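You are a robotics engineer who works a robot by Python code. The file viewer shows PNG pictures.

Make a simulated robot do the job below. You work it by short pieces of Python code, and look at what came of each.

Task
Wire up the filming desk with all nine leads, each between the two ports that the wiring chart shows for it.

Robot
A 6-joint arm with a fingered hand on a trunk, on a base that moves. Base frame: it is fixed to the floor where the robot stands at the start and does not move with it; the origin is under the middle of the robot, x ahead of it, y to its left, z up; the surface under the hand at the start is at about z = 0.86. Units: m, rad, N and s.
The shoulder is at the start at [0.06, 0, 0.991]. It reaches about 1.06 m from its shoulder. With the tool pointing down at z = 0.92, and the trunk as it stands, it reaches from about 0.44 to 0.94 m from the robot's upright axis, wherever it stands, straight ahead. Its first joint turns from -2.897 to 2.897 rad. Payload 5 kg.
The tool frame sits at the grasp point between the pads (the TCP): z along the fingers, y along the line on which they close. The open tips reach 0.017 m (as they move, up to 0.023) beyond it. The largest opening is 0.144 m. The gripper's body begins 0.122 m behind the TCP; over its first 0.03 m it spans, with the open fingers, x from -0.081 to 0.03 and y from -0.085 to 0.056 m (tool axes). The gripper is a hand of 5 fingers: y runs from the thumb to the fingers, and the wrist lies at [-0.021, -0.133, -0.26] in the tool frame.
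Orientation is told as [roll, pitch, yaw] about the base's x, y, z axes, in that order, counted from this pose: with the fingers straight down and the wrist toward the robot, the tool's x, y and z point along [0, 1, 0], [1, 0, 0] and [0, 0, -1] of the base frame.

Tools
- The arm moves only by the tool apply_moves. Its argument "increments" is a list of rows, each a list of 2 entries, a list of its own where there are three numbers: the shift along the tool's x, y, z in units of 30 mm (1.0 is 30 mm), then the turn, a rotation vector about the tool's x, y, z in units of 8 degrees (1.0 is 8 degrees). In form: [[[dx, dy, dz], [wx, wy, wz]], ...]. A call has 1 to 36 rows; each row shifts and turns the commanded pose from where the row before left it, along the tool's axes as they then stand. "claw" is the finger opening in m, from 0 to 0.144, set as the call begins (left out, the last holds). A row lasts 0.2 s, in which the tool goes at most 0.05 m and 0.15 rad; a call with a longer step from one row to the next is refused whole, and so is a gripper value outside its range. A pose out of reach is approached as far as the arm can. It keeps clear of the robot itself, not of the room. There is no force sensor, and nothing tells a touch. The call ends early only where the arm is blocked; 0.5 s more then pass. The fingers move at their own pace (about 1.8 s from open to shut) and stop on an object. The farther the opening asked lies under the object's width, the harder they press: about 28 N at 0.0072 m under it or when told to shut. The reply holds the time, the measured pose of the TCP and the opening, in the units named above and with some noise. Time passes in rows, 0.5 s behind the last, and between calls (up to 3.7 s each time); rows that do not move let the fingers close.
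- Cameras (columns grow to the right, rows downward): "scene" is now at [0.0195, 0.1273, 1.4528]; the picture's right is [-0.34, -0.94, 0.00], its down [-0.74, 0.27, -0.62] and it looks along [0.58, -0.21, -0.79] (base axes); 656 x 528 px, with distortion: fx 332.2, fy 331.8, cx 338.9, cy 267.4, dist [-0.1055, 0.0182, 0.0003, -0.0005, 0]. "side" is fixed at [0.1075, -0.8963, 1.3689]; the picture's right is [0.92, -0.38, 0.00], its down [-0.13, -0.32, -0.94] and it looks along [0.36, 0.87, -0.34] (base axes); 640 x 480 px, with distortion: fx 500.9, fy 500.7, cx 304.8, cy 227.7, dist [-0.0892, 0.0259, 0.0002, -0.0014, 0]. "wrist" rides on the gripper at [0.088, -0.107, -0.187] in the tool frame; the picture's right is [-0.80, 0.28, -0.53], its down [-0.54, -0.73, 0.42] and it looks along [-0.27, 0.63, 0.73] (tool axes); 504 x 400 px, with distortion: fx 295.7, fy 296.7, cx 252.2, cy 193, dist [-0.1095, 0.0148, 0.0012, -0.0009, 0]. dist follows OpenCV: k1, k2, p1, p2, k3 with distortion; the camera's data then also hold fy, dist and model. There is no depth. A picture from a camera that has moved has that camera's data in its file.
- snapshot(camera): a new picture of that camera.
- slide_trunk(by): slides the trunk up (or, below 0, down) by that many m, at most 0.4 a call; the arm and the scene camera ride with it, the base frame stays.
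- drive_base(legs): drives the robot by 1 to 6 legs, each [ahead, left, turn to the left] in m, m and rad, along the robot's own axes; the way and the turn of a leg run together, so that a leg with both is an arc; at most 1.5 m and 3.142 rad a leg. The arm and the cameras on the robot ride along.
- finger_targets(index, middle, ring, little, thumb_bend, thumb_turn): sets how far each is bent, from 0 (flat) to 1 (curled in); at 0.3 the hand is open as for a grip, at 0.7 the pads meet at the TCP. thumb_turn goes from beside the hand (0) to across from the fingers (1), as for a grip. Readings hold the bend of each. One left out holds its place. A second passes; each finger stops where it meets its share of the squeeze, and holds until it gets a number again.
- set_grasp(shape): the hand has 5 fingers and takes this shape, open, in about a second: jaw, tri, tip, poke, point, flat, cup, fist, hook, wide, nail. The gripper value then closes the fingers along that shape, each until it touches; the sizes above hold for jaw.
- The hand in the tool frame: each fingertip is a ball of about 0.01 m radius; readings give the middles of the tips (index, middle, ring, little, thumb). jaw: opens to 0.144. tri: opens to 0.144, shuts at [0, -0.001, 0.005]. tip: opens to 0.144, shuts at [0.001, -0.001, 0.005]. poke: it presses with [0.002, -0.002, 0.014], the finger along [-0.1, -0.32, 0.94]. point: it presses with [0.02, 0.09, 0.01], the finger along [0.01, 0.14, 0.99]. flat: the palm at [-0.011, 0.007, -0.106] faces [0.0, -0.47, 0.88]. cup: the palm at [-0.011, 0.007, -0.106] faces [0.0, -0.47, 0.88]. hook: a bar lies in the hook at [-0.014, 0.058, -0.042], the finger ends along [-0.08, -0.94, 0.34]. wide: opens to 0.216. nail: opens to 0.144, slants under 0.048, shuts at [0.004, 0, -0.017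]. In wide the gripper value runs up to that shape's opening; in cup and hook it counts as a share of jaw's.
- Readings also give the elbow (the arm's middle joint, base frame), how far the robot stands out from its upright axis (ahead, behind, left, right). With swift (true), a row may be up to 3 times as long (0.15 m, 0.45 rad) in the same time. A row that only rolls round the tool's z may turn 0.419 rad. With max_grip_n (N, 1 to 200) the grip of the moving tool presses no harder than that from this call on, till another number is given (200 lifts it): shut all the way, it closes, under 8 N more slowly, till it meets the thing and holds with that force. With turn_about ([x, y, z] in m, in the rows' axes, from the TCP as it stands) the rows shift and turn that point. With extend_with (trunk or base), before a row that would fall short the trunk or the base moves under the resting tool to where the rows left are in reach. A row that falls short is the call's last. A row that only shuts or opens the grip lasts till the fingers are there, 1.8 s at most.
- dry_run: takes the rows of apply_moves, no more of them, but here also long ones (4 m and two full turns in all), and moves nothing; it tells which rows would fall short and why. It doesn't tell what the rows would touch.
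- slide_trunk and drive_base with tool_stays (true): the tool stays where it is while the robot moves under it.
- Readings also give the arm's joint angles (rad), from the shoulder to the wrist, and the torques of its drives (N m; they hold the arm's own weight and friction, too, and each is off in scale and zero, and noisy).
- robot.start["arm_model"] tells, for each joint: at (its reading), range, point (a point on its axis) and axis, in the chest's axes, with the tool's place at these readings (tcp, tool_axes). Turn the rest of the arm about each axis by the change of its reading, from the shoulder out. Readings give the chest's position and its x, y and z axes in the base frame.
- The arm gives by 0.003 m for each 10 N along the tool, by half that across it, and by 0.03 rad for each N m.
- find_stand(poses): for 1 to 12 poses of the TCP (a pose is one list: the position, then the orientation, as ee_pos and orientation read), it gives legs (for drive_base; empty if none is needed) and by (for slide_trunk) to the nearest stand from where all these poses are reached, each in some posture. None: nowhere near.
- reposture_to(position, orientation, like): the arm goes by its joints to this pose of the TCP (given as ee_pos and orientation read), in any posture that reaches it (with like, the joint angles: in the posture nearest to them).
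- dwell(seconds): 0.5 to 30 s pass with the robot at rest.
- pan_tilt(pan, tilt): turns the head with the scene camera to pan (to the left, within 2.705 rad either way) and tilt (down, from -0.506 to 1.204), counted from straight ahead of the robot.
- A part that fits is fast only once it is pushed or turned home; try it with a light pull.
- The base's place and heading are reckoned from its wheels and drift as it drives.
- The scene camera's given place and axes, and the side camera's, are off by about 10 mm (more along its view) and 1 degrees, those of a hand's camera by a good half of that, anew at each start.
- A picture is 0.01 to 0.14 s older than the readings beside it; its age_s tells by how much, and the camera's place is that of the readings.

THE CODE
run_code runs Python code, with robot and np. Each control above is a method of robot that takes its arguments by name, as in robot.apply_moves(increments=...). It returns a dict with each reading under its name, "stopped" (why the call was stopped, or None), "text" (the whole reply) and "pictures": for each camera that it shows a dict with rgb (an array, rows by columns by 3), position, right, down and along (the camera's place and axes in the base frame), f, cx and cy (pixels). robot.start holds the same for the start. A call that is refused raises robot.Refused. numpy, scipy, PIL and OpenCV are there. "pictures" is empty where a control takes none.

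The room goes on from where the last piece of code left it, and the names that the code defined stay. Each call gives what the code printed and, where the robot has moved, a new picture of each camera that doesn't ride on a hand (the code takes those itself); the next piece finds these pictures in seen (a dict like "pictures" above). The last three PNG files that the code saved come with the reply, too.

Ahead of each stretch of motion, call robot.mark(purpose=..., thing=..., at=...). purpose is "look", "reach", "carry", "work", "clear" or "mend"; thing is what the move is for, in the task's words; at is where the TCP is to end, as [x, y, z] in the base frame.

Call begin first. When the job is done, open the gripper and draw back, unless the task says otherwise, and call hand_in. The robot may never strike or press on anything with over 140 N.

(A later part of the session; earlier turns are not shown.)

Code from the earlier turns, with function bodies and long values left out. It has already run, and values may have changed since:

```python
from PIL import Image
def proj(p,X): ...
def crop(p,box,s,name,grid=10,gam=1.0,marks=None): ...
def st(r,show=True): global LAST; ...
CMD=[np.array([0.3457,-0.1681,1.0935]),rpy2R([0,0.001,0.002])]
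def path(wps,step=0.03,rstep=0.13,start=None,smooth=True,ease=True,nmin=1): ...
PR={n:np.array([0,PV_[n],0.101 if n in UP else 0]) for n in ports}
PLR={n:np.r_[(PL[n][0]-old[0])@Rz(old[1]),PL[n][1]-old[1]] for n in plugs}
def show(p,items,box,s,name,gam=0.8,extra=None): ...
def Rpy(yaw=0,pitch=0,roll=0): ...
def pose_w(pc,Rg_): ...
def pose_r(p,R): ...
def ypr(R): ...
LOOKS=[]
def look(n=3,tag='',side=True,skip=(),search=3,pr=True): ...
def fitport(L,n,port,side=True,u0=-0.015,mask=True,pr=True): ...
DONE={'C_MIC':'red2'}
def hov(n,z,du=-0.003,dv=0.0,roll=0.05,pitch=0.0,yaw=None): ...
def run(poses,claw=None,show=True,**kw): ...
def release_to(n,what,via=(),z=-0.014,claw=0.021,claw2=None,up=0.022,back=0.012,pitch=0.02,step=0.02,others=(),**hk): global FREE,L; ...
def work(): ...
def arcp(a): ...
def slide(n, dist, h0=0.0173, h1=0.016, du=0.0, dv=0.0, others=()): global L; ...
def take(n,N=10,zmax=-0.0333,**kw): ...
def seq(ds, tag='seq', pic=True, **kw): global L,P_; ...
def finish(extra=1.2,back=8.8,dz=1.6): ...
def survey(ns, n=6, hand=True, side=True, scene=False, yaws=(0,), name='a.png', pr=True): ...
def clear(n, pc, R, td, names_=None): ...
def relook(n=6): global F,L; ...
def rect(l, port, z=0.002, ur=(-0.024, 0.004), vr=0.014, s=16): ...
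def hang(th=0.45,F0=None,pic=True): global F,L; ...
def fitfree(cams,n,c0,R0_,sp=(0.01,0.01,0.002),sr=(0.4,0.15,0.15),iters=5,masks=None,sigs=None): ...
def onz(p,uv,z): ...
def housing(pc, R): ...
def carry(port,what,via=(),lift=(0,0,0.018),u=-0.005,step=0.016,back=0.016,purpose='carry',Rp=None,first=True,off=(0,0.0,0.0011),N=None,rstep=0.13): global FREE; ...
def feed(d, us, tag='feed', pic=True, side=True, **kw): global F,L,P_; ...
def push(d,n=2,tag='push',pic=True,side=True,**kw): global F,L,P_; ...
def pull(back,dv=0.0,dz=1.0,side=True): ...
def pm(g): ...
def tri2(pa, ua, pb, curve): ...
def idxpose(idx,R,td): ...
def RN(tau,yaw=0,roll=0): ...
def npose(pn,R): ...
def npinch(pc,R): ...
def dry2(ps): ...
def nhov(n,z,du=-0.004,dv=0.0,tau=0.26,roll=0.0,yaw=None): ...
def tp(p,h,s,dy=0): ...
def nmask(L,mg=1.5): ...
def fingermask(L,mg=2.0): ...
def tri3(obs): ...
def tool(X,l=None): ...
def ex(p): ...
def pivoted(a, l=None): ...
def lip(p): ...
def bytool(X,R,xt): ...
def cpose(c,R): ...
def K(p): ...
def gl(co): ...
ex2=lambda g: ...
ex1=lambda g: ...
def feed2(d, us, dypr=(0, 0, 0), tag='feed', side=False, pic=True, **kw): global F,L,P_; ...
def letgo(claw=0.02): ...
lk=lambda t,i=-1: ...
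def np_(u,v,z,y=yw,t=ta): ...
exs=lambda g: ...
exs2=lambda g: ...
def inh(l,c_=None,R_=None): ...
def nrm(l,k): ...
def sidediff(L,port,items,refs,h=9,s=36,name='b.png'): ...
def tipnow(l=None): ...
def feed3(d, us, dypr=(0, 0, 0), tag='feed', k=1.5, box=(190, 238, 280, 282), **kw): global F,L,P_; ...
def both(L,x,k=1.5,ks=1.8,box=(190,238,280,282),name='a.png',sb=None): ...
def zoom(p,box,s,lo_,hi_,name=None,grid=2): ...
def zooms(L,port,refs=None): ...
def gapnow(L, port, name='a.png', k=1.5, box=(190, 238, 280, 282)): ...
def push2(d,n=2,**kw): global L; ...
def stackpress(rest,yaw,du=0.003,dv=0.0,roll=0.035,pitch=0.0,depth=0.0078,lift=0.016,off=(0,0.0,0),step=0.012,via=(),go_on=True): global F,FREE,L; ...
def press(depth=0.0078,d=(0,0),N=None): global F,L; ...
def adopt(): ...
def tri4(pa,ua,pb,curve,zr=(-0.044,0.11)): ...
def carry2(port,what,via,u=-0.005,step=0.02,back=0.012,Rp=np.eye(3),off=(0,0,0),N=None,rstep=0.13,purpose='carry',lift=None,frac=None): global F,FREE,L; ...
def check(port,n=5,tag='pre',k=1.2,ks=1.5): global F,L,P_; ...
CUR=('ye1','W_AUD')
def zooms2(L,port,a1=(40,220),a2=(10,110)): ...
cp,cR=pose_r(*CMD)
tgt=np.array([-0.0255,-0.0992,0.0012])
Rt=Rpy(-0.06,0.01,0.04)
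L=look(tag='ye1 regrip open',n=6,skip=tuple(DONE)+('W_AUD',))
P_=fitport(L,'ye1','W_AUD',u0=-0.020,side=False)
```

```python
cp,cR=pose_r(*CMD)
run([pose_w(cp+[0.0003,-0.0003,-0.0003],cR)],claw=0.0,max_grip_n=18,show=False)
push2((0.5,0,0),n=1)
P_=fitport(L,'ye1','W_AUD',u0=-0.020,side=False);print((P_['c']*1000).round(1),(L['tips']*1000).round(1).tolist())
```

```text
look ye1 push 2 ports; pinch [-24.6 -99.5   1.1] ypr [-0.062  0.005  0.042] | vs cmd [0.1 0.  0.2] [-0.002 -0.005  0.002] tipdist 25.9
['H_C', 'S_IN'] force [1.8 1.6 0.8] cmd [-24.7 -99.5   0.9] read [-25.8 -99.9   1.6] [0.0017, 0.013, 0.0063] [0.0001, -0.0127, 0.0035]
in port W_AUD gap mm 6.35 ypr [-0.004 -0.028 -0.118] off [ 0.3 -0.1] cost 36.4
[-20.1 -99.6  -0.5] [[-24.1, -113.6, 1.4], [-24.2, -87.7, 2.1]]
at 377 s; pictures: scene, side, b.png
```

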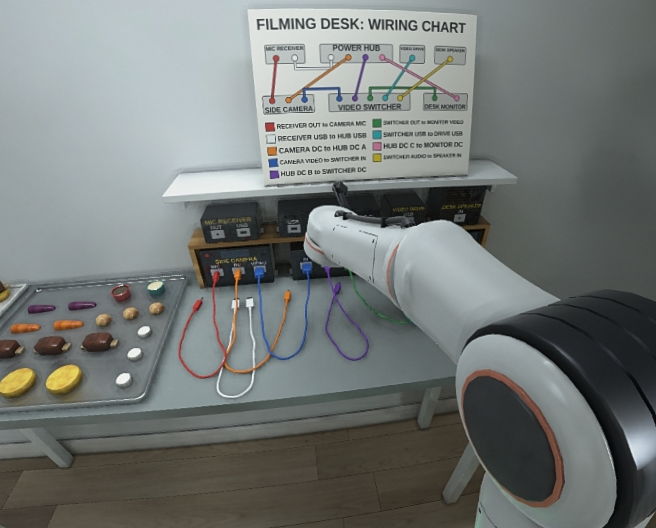

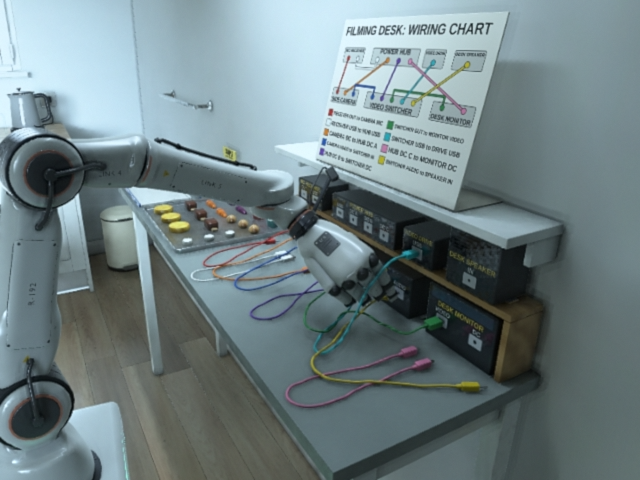

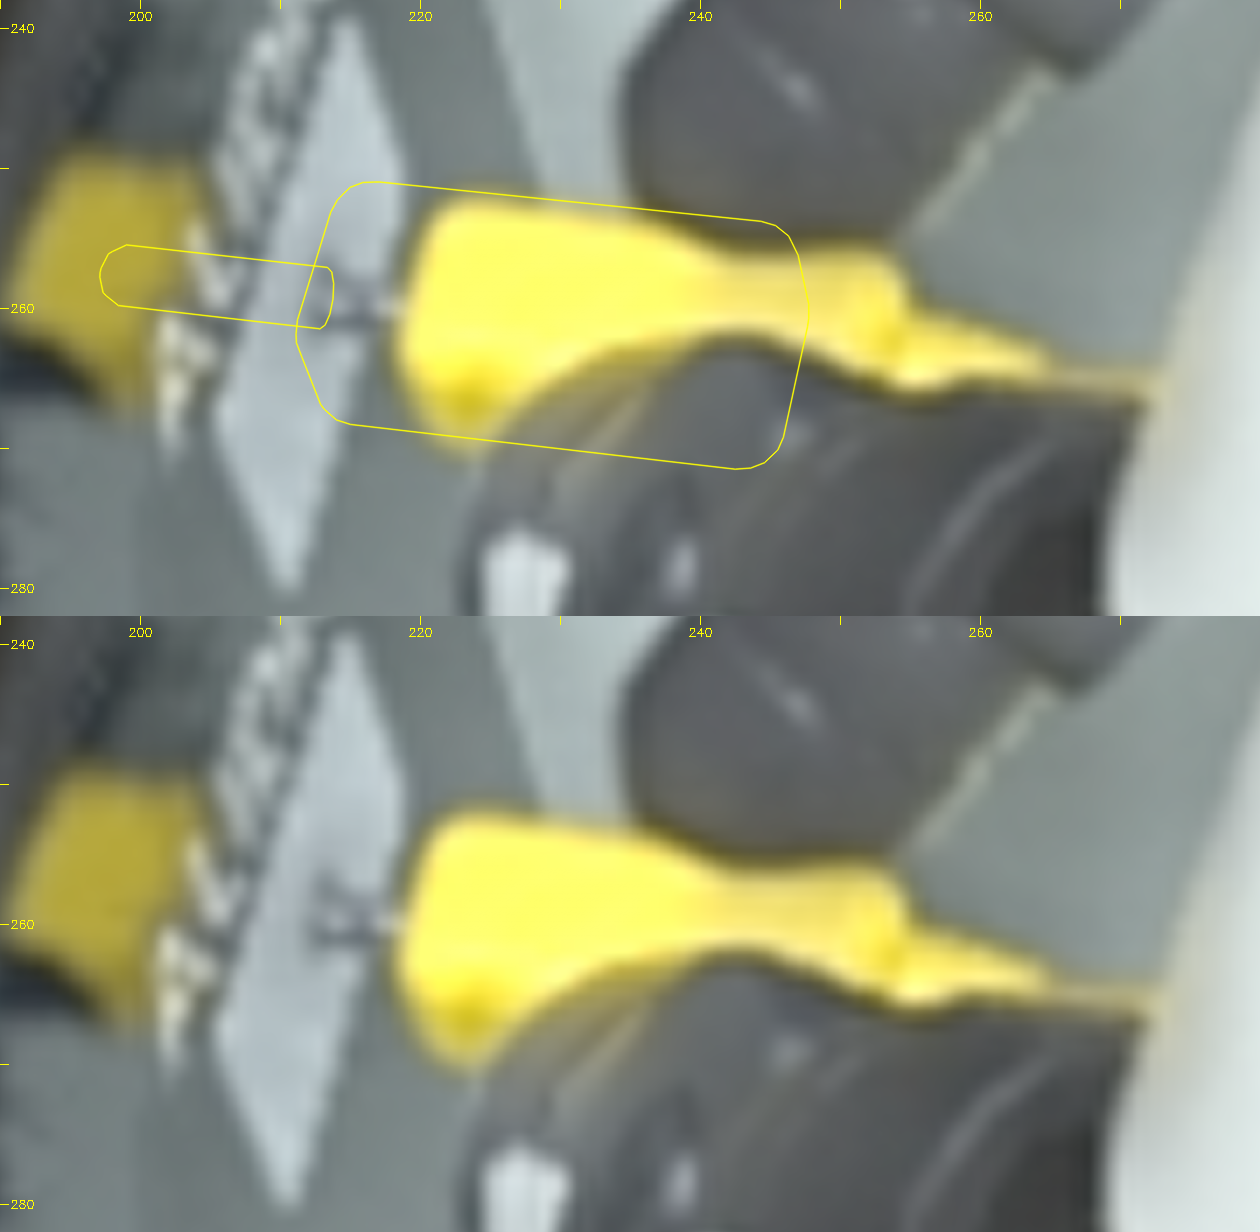

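```python
work()
def pp(d,n=3,u0=None,k=1.1,**kw):
    global P_
    push2(d,n=n,**kw)
    P_=fitport(L,CUR[0],CUR[1],u0=u0 if u0 is not None else P_['c'][0]+max(0,d[0])*0.0004,side=False);print((P_['c']*1000).round(1),(L['tips']*1000).round(1).tolist())
    gapnow(L,CUR[1],'b.png',k=k)
pp((8.5,0.7,-0.5),n=4)
```

```text
look ye1 push 1 ports; pinch [-19.6 -99.9   1.2] ypr [-0.059  0.008  0.041] | vs cmd [-3.4 -1.1  0.8] [ 0.001 -0.002  0.001] tipdist 27.7
['S_IN'] force [10.3  1.4 -1.4] cmd [-16.2 -98.8   0.4] read [ -20.4 -100.3    2. ] [0.0003, 0.0131, 0.0062] [-0.0016, -0.0144, 0.0034]
in port W_AUD gap mm 3.07 ypr [-0.024  0.018 -0.218] off [ 0.1 -0.2] cost 105.9
[-16.9 -99.6   0.1] [[-20.2, -114.1, 0.8], [-20.4, -86.4, 1.1]]
at 378 s; pictures: scene, side, b.png
```

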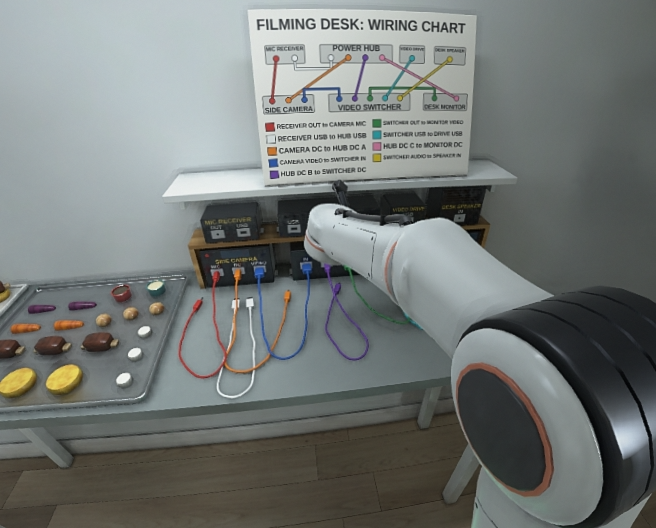

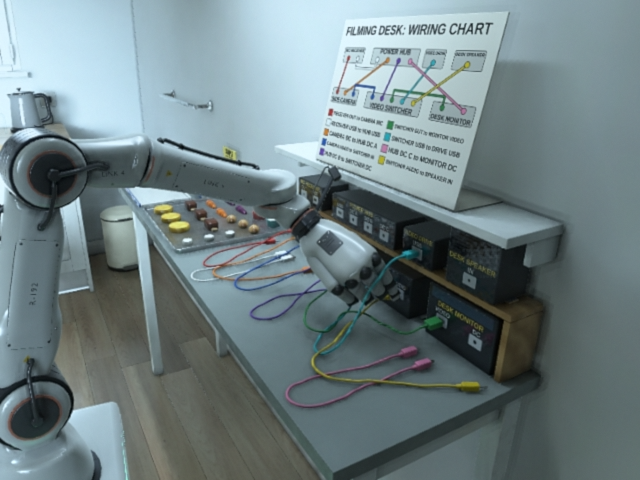

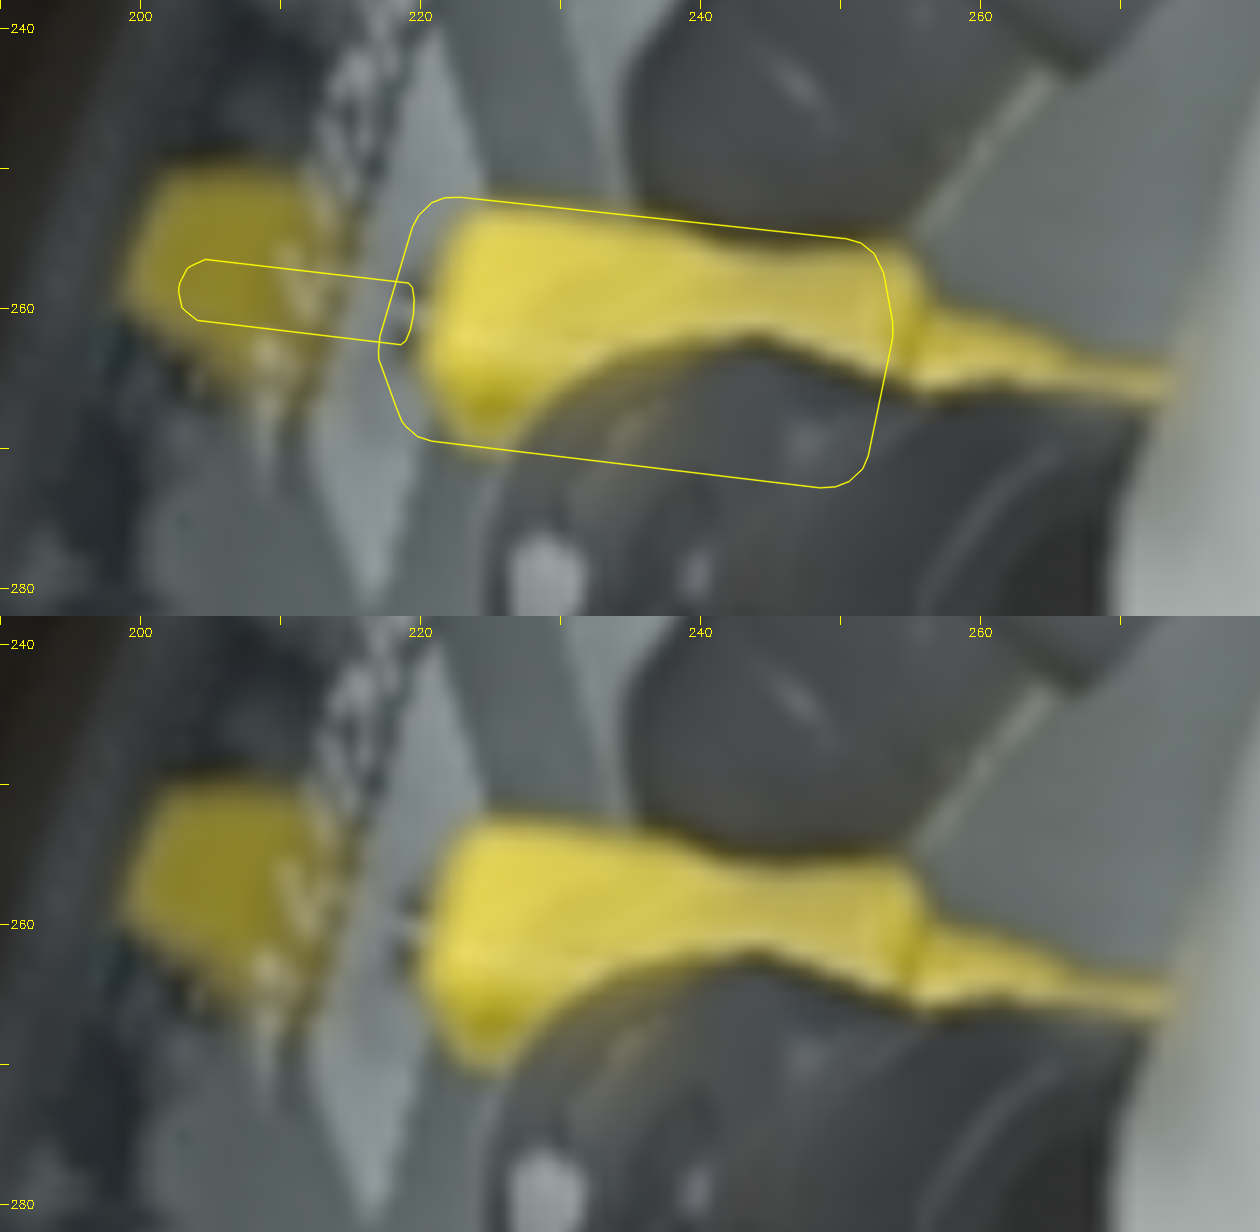

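```python
pp((6.0,0.3,0.0),n=3)
```

```text
look ye1 push 1 ports; pinch [-15.5 -99.9   2.9] ypr [-0.061  0.01   0.047] | vs cmd [-5.3 -1.4  2.5] [-0.001 -0.001  0.007] tipdist 27.4
['S_IN'] force [15.7  1.  -2.6] cmd [-10.2 -98.5   0.4] read [-16.1 -99.6   2.7] [0.0003, 0.0131, 0.0062] [-0.0018, -0.0141, 0.0034]
in port W_AUD gap mm 0.33 ypr [-0.012  0.025 -0.218] off [-0.3  0.1] cost 92.9
[ -14.1 -100.1    0.4] [[-16.0, -114.0, 2.3], [-16.4, -86.6, 2.8]]
at 379 s; pictures: scene, side, b.png
```

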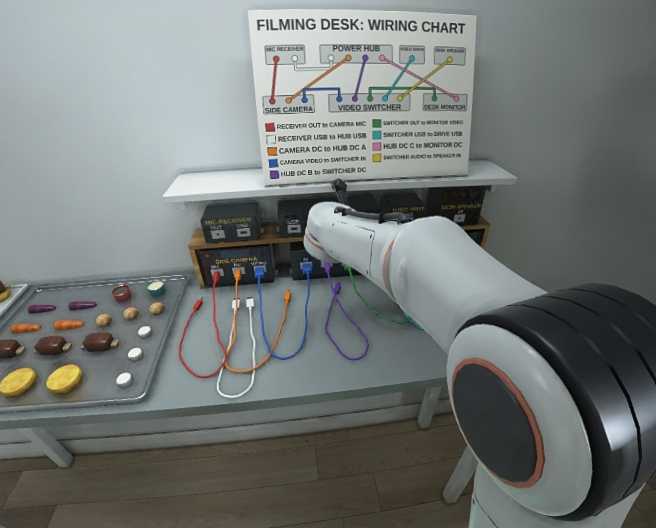

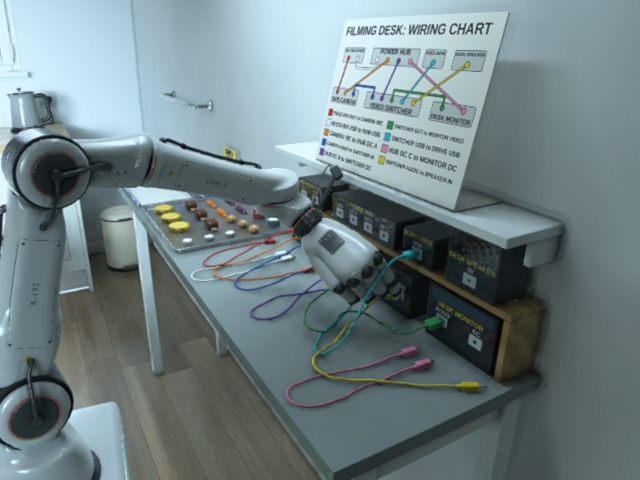

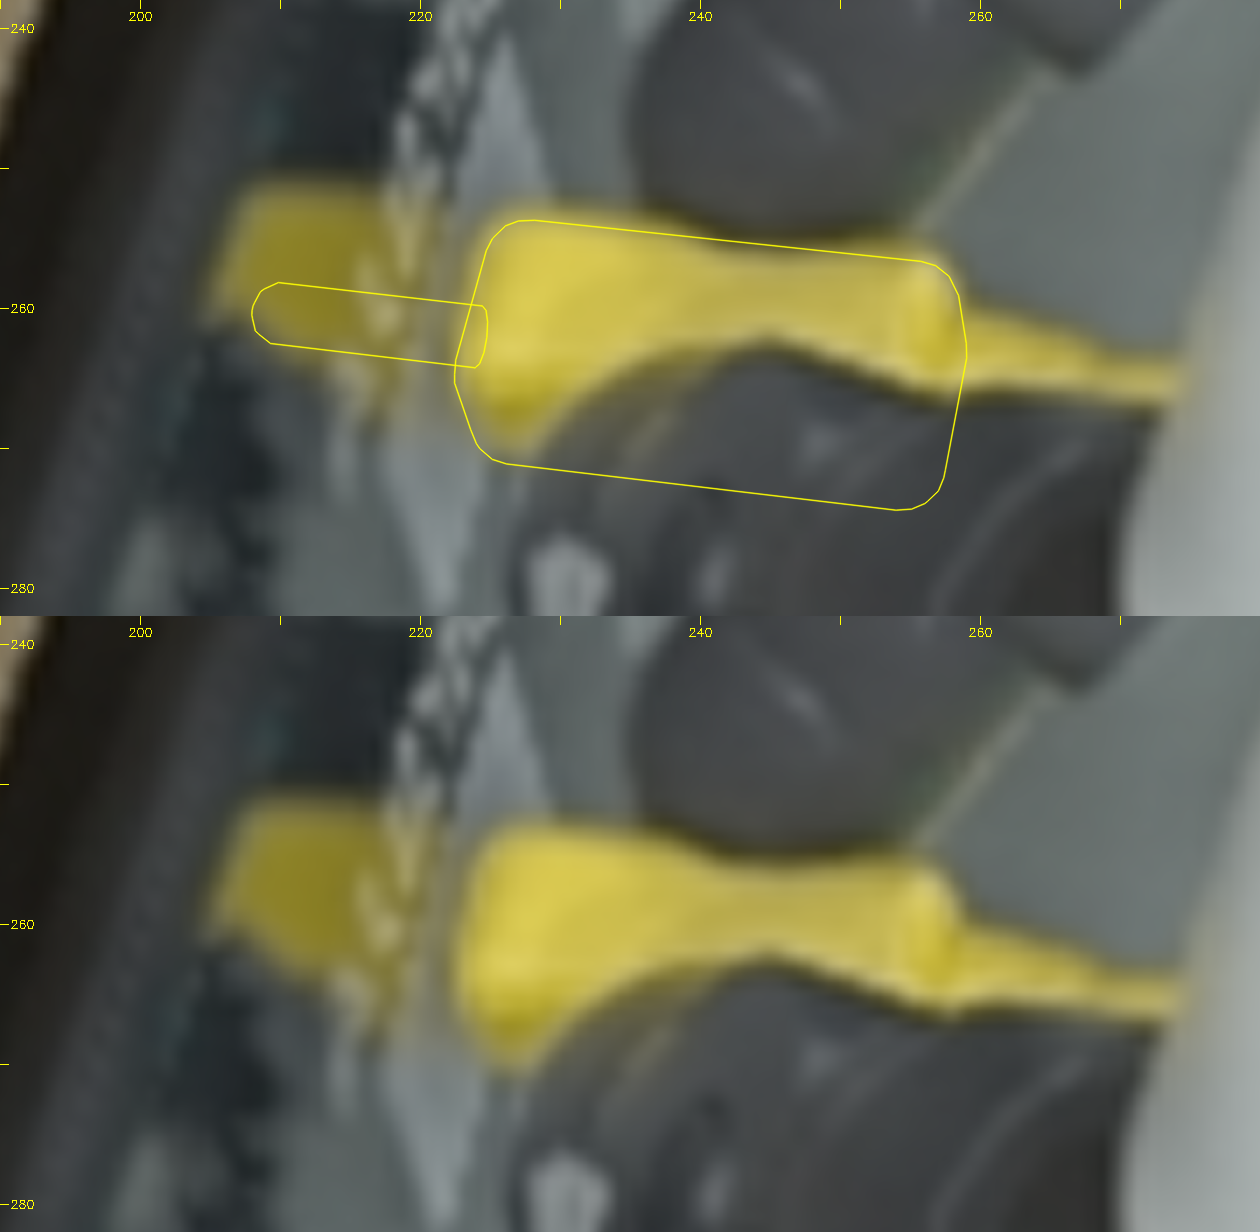

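```python
La=L
pp((2.2,0.2,-0.5),n=1,u0=-0.014)
Image.fromarray(np.vstack([show(nrm(l,1.2),[],(200,236,280,284),14,None,0.8) for l in(La,L)])).save('b.png')
```

```text
look ye1 push 1 ports; pinch [-14.6 -98.1   2.9] ypr [-0.063  0.008  0.044] | vs cmd [-6.6  0.2  3. ] [-0.003 -0.002  0.003] tipdist 26.0
['S_IN'] force [18.7  0.5 -4.4] cmd [ -8.  -98.3  -0.1] read [-15.1 -98.4   2.2] [0.0003, 0.0131, 0.0062] [-0.0026, -0.0125, 0.003]
in port W_AUD gap mm 0.21 ypr [-0.014 -0.013 -0.292] off [ 0.4 -0.3] cost 85.0
[-14.  -99.4  -0.5] [[-15.2, -112.2, 2.4], [-16.6, -86.3, 2.6]]
at 380 s; pictures: scene, side, b.png
```

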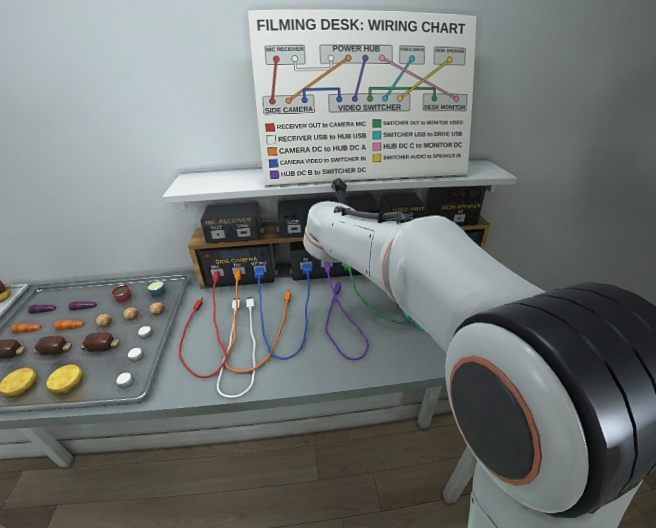

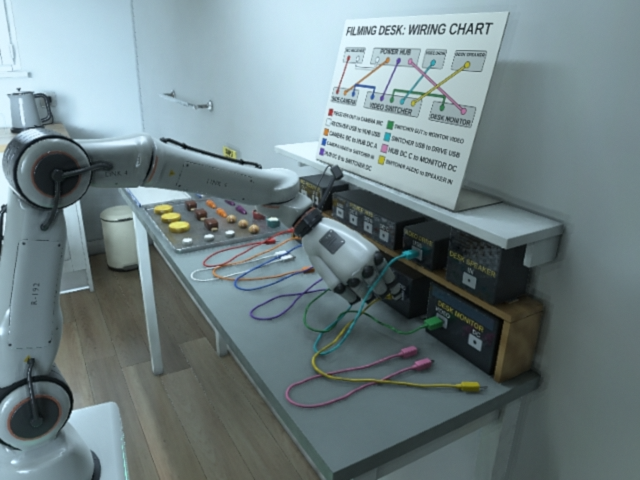

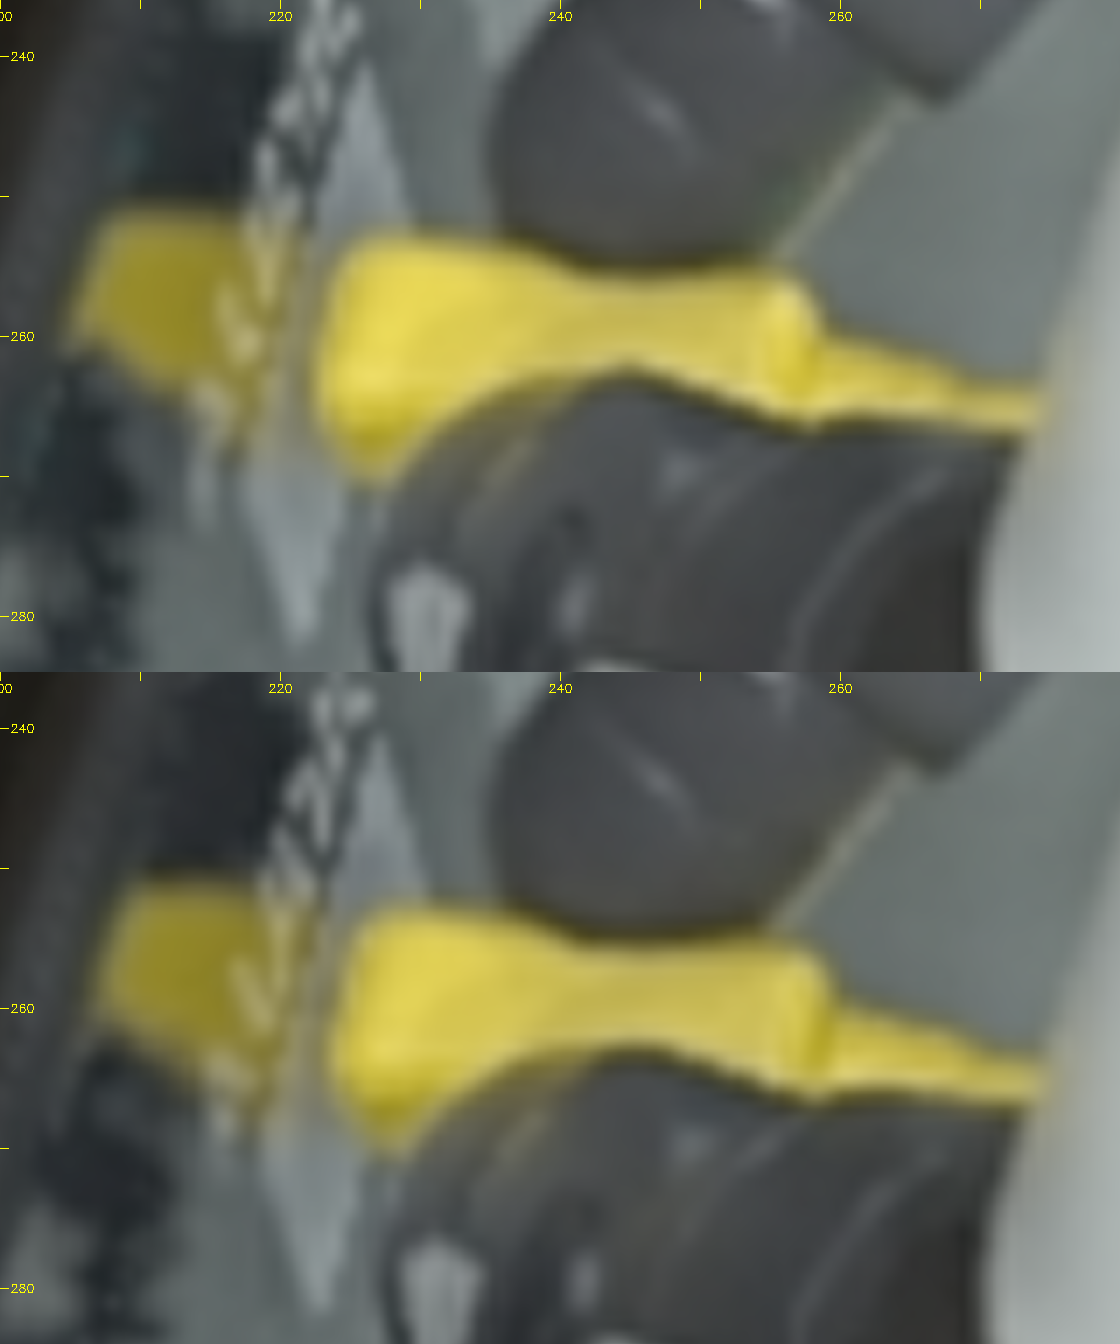

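```python
La=L
pull(11.0,dv=-1.0,dz=1.3,side=False)
Image.fromarray(np.vstack([show(nrm(l,1.2),[],(200,236,280,284),14,None,0.8) for l in(La,L)])).save('b.png')
```

```text
look ye1 pull 1 ports; pinch [-17.  -99.8   1.5] ypr [-0.054  0.005  0.042] | vs cmd [ 2.  -0.5  0.3] [ 0.006 -0.005  0.002] tipdist 27.0
force [-3.5  1.  -1.3] cmd [-19.  -99.3   1.2]
in port W_AUD gap mm 0.69 ypr [-0.023 -0.001 -0.239] off [-0.1 -0. ] cost 90.7
plug in hand mm [ 2.5 -0.  -1.6] tips [[-1.4, -14.2, 2.6], [-2.6, 12.8, 2.1]]
at 381 s; pictures: scene, side, a.png, b.png
```

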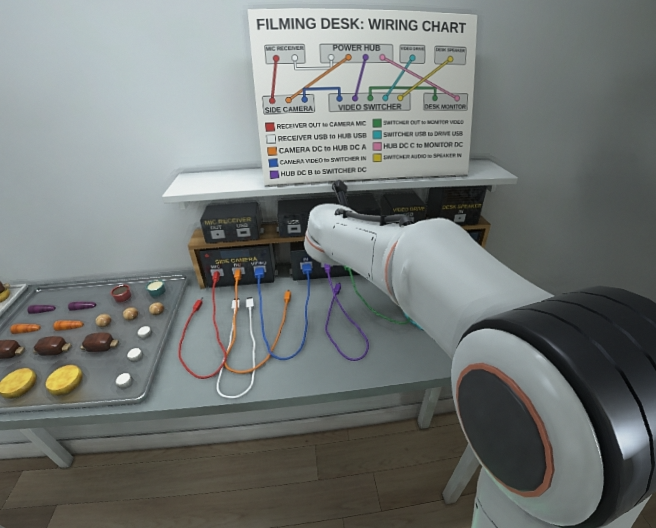

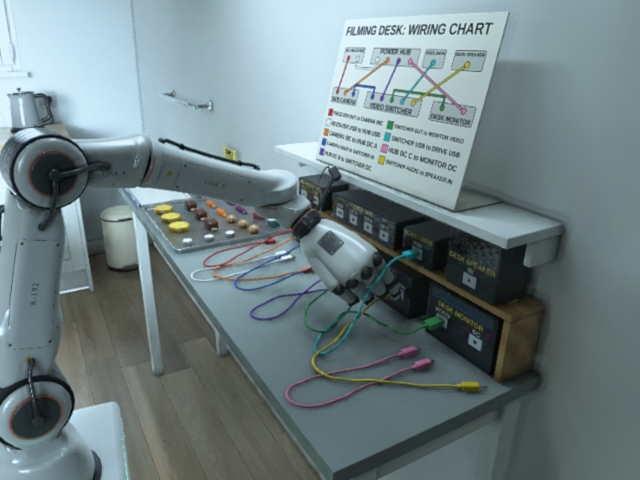

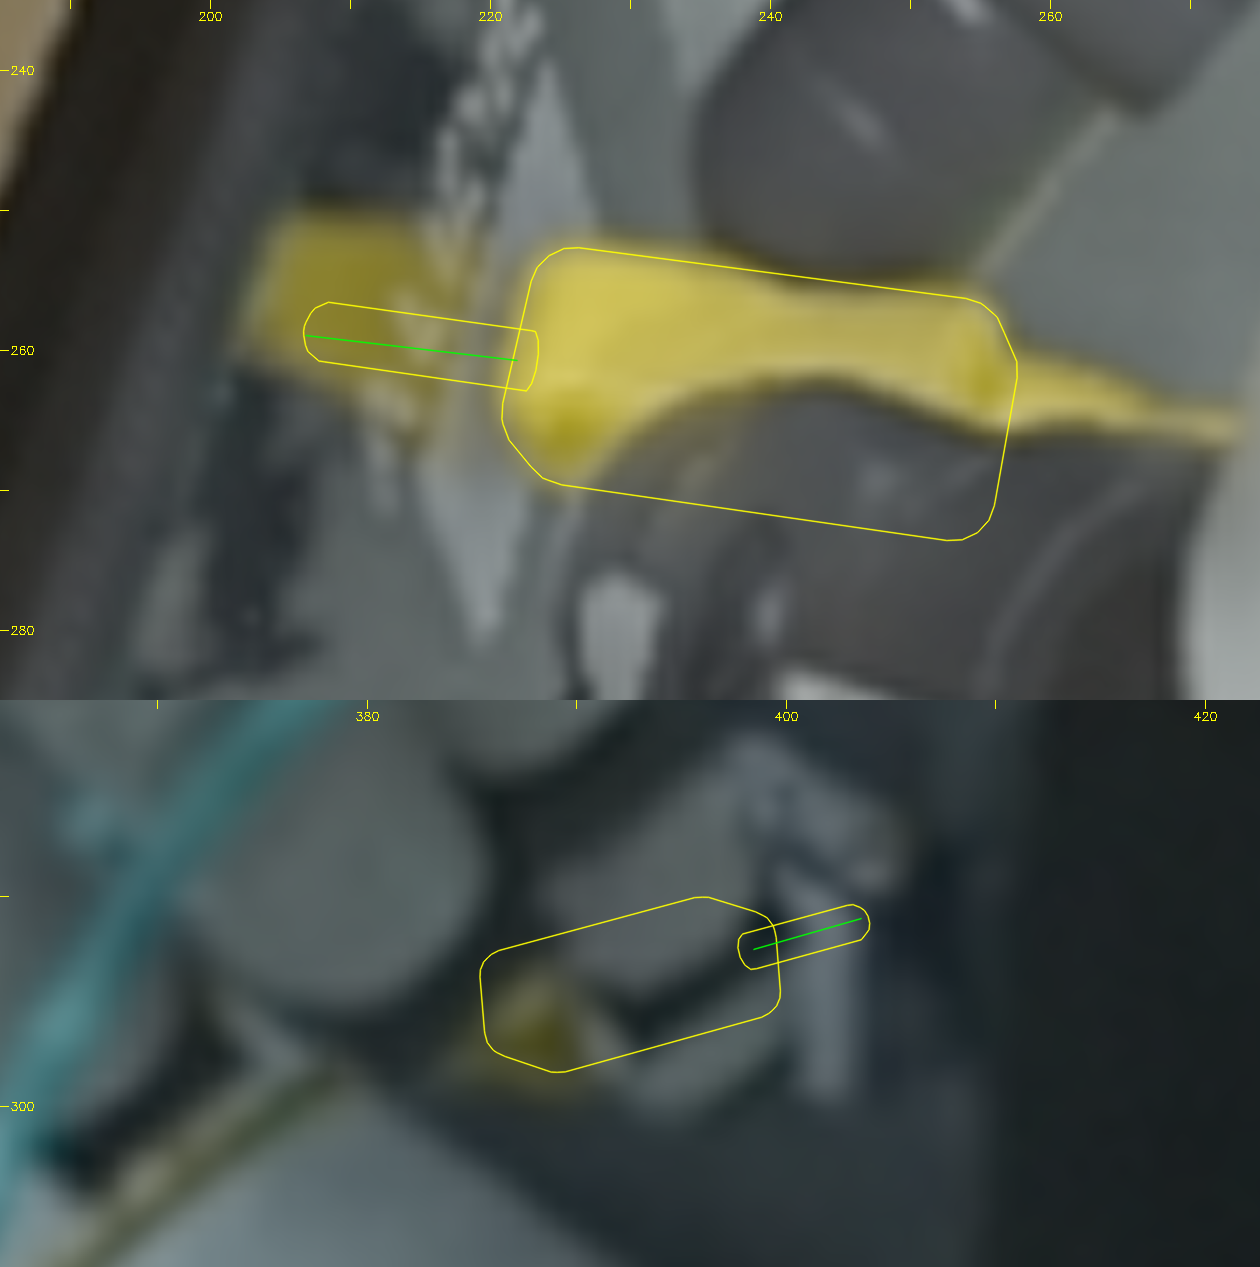

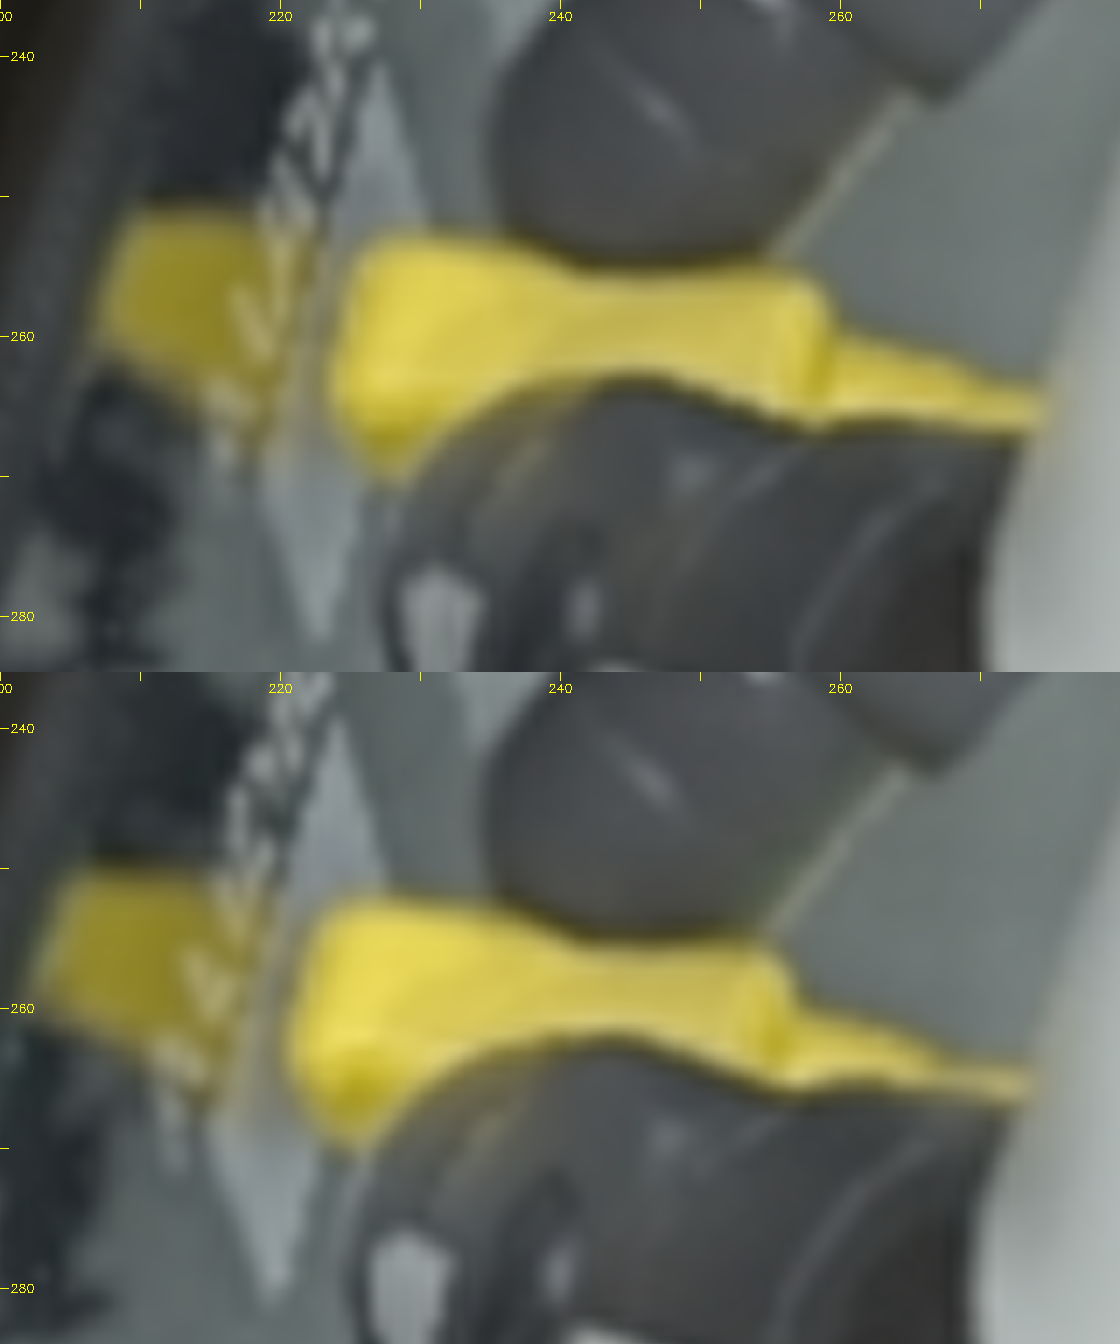

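```python
crop(L['side'],(270,230,550,440),5,'a.png',gam=0.8)
print(PLR)
for px in [(468,386),(490,398),(520,388),(440,430),(408,352),(422,364)]: print(px,(onz(L['side'],px,-0.039)*1000).round(0))
```

```text
{'red1': array([-0.0763,  0.3391, -0.0391, -0.1467]), 'red2': array([-0.0558,  0.3126, -0.0389,  0.    ]), 'wh1': array([-0.0774,  0.2633, -0.0387,  0.0025]), 'wh2': array([-0.078 ,  0.2334, -0.0389,  0.1074]), 'or1': array([-0.0237,  0.2589, -0.0378,  0.1605]), 'or2': array([-0.0649,  0.1494, -0.0378, -0.1194]), 'bl1': array([-0.0762,  0.1049, -0.0387,  0.0288]), 'bl2': array([-0.0693,  0.0689, -0.0387, -0.4051]), 'pu1': array([-0.0824,  0.0259, -0.0378,  0.0192]), 'pu2': array([-0.0811, -0.0141, -0.0378,  0.0446]), 'gr1': array([-0.0836, -0.0496, -0.0387,  0.036 ]), 'gr2': array([-0.0218, -0.2111, -0.037 , -0.6794]), 'te1': array([-0.0463, -0.1004, -0.0389,  0.5236]), 'te2': array([-0.054 , -0.1591, -0.0389,  0.1806]), 'pi1': array([-0.0767, -0.2245, -0.0378, -0.0478]), 'pi2': array([-0.078 , -0.2647, -0.0378, -0.0578]), 'ye1': array([-0.0462, -0.3098, -0.0389, -0.1337]), 'ye2': array([-0.0517, -0.3485, -0.0389, -0.14  ])}
(468, 386) [ -53. -344.  -39.]
(490, 398) [ -45. -382.  -39.]
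(520, 388) [  14. -390.  -39.]
(440, 430) [-159. -395.  -39.]
(408, 352) [ -75. -225.  -39.]
(422, 364) [ -78. -264.  -39.]
at 381 s; pictures: a.png
```

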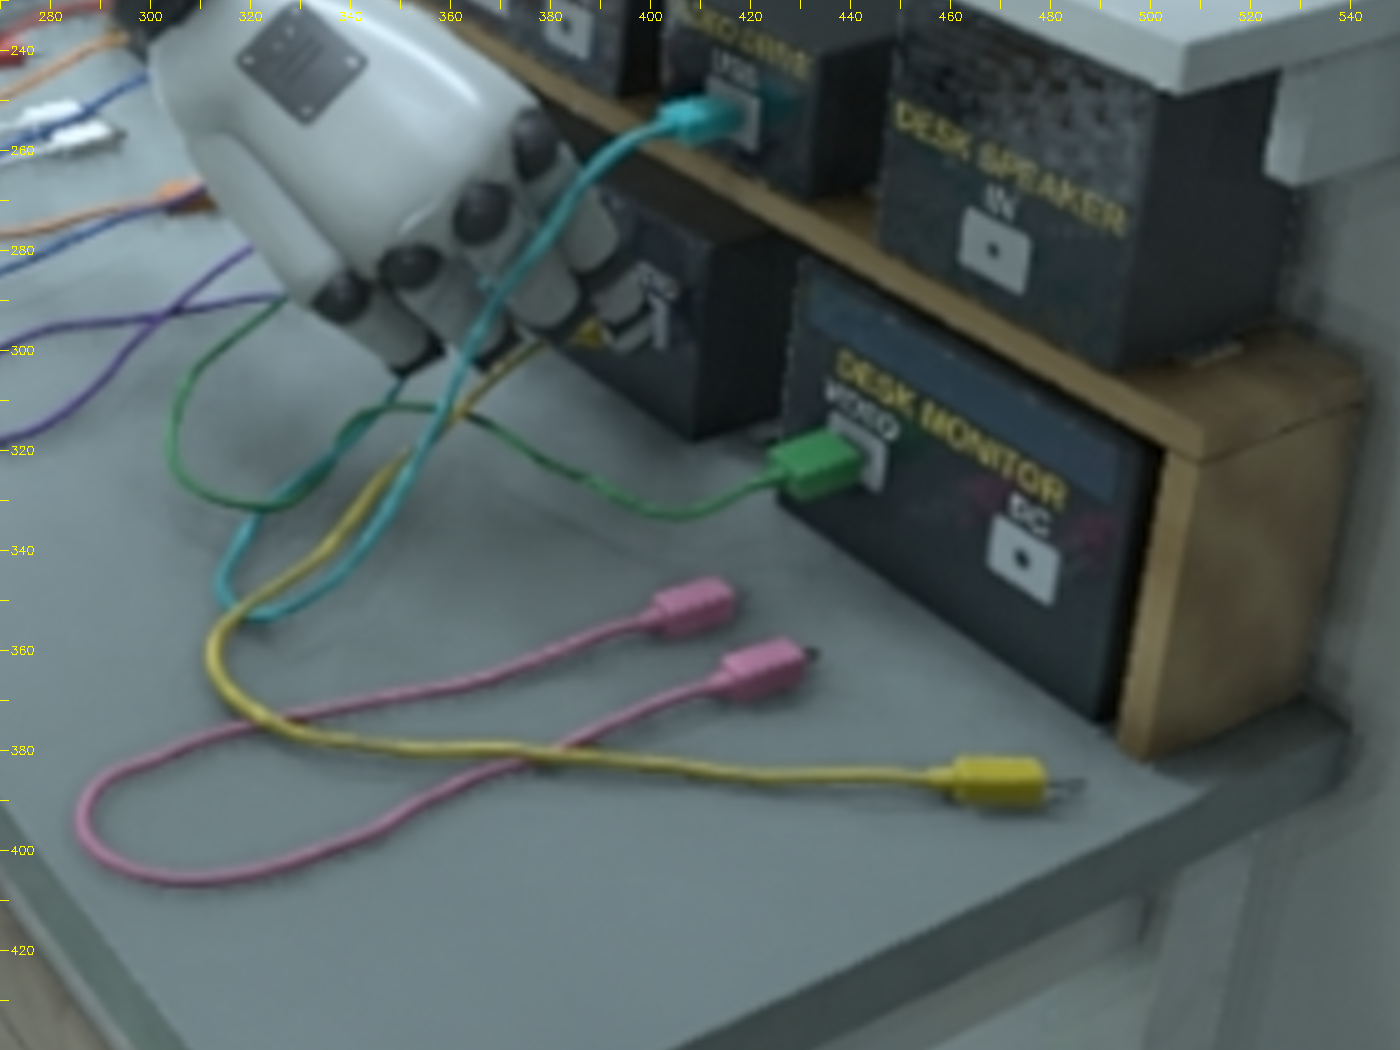

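```python
def chk(W,step=0.02):
    ps=path([pose_w(*w) for w in W],step=step);return len(ps),round(min(housing(*pose_r(*p)) for p in ps),1)
cp,cR=pose_r(*CMD)
via=[(-0.085,-0.095,0.048),(-0.135,-0.125,0.074),(-0.132,-0.205,0.066),(-0.098,-0.258,0.015)]
H=hov('pi2',-0.014,pitch=0.02,du=-0.004,dv=0.001,roll=0.07)
print(chk([(cp+[-0.012,0,0.022],cR)]+[(np.array(p),cR) for p in via]+[H]))
release_to('pi2','pink plug for M_DC',via,claw=0.02,others=('pi1',),du=-0.004,dv=0.001,roll=0.07,step=0.025)
```

```text
(22, np.float64(25.7))
t 385.3 stop None uvz [-0.0847 -0.2634 -0.0106] err mm [ 0.5  0.7 -0.4] rot [ 0.001 -0.     0.006] w 0.0203 
   tips [0.0013, 0.0199, 0.0054] [0.0006, -0.0208, 0.0045] tau [0.54, -18.05, -0.21, -13.68, -1.84, -0.7, -0.02] chestz 0.861
look pi2 hover 2 ports; pinch [ -80.6 -263.5  -15.3] ypr [-0.053  0.019  0.072] | vs cmd [ 1.4 -0.1 -1.3] [ 0.005 -0.001  0.002] tipdist 40.7
lying pi2 [ -78.  -264.3  -37.8] -0.062 moved [-0.    0.32 -0.  ] cost/n 0.5
lying pi1 [ -75.  -224.2  -37.8] -0.083 moved [ 1.72  0.36 -0.04] cost/n 1.1
at 385 s; pictures: scene, side, a.png
```

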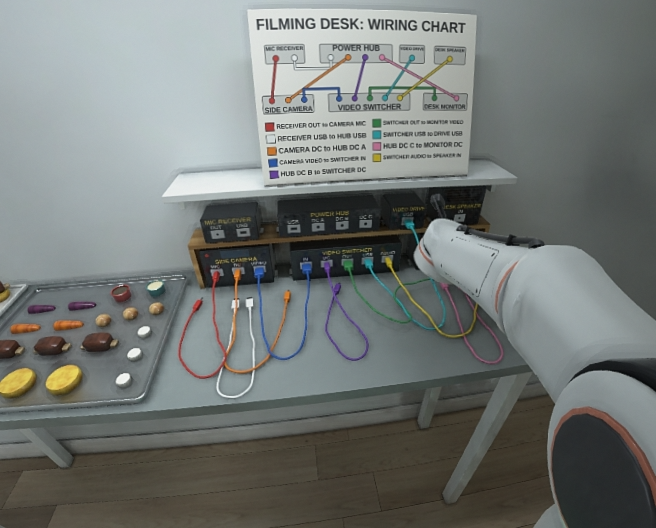

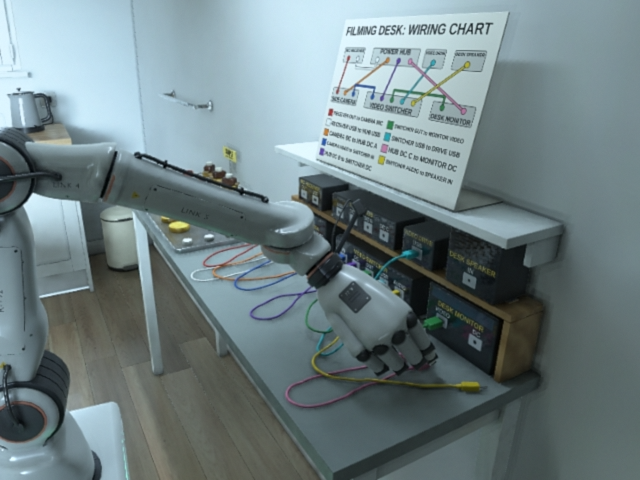

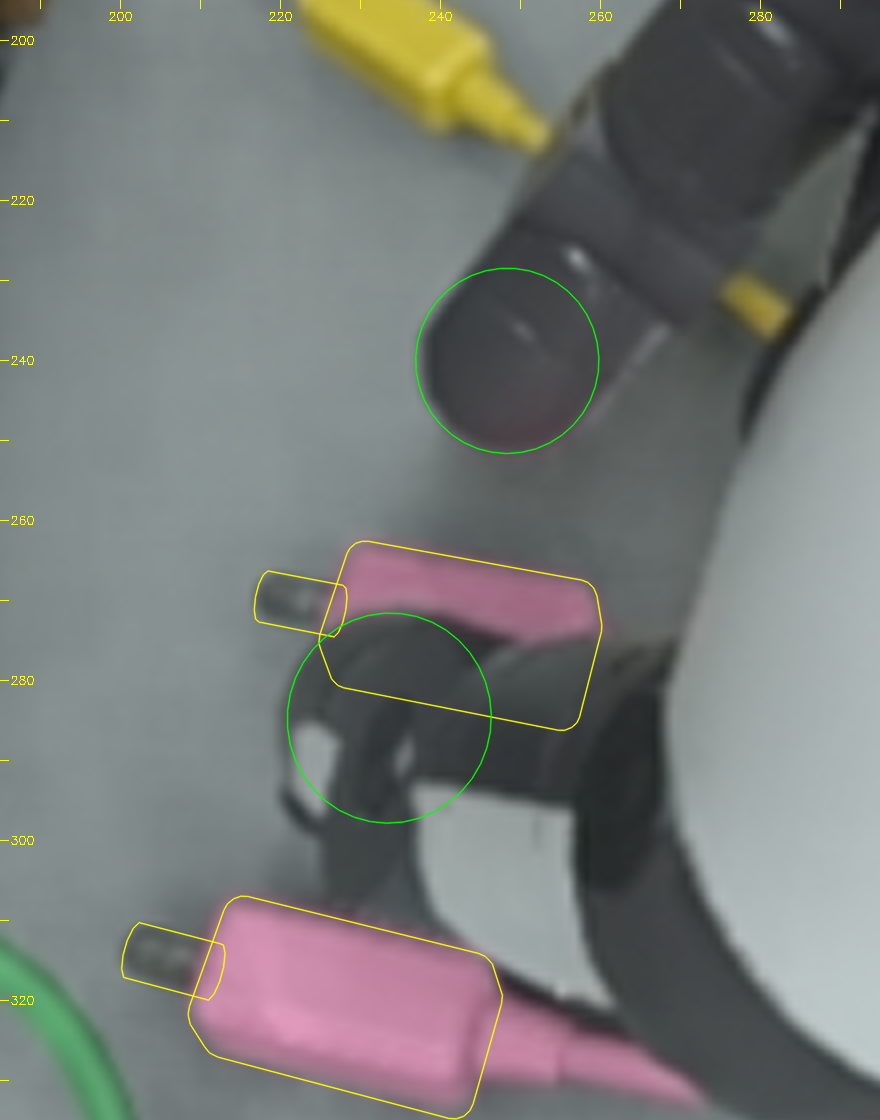

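```python
print(clear('pi2',*hov('pi2',-0.035,du=-0.004,dv=0.0008,roll=0.08,pitch=0.02),0.0372,names_=['pi1']))
CUR=('pi2','M_DC')
take('pi2',N=12,du=-0.0045,dv=0.0007,roll=0.08,pitch=0.02,claw=0.0168,others=('pi1',))
```

```text
{'thumb-pi1': np.float64(0.1)}
look pi2 open 2 ports; pinch [ -82.9 -263.6  -34.1] ypr [-0.052  0.015  0.082] | vs cmd [-0.5 -0.3  1.9] [ 0.009 -0.006  0.002] tipdist 37.7
[ 1.1 -0.9 -4.7] [[-85.1, -282.8, -33.2], [-80.3, -245.4, -33.1]]
lying pi2 [ -78.2 -264.1  -37.8] -0.065 moved [-0.2   0.23 -0.  ] cost/n 1.2
lying pi1 [ -74.9 -223.3  -37.8] -0.145 moved [ 0.09  0.92 -0.06] cost/n 2.0
tips in plug frame [[-5.7, -19.1, 4.6], [-3.3, 18.5, 4.7]]
look pi2 shut 2 ports; pinch [ -82.9 -264.3  -33.5] ypr [-0.054  0.014  0.08 ] | vs cmd [-0.5 -0.9  2.5] [ 0.008 -0.006 -0.   ] tipdist 30.4
[-0.1  0.  -4.9] [[-83.1, -280.3, -34.0], [-80.9, -250.0, -32.5]]
fit c [ -77.5 -264.5  -37.8] ypr [-0.066  0.    -0.003] TIP [ -55.3 -266.   -37.8] d [ 0.7 -0.4  0. ] [-0.001  0.    -0.003] [-0.4 -0.3 -0. ] cost 24.4 sd [0.18 0.23 0.05 0.01 0.   0.03]
in hand [ 5.5 -0.3 -4.3] [-0.011 -0.015 -0.083]
at 388 s; pictures: scene, side, b.png, a.png
```

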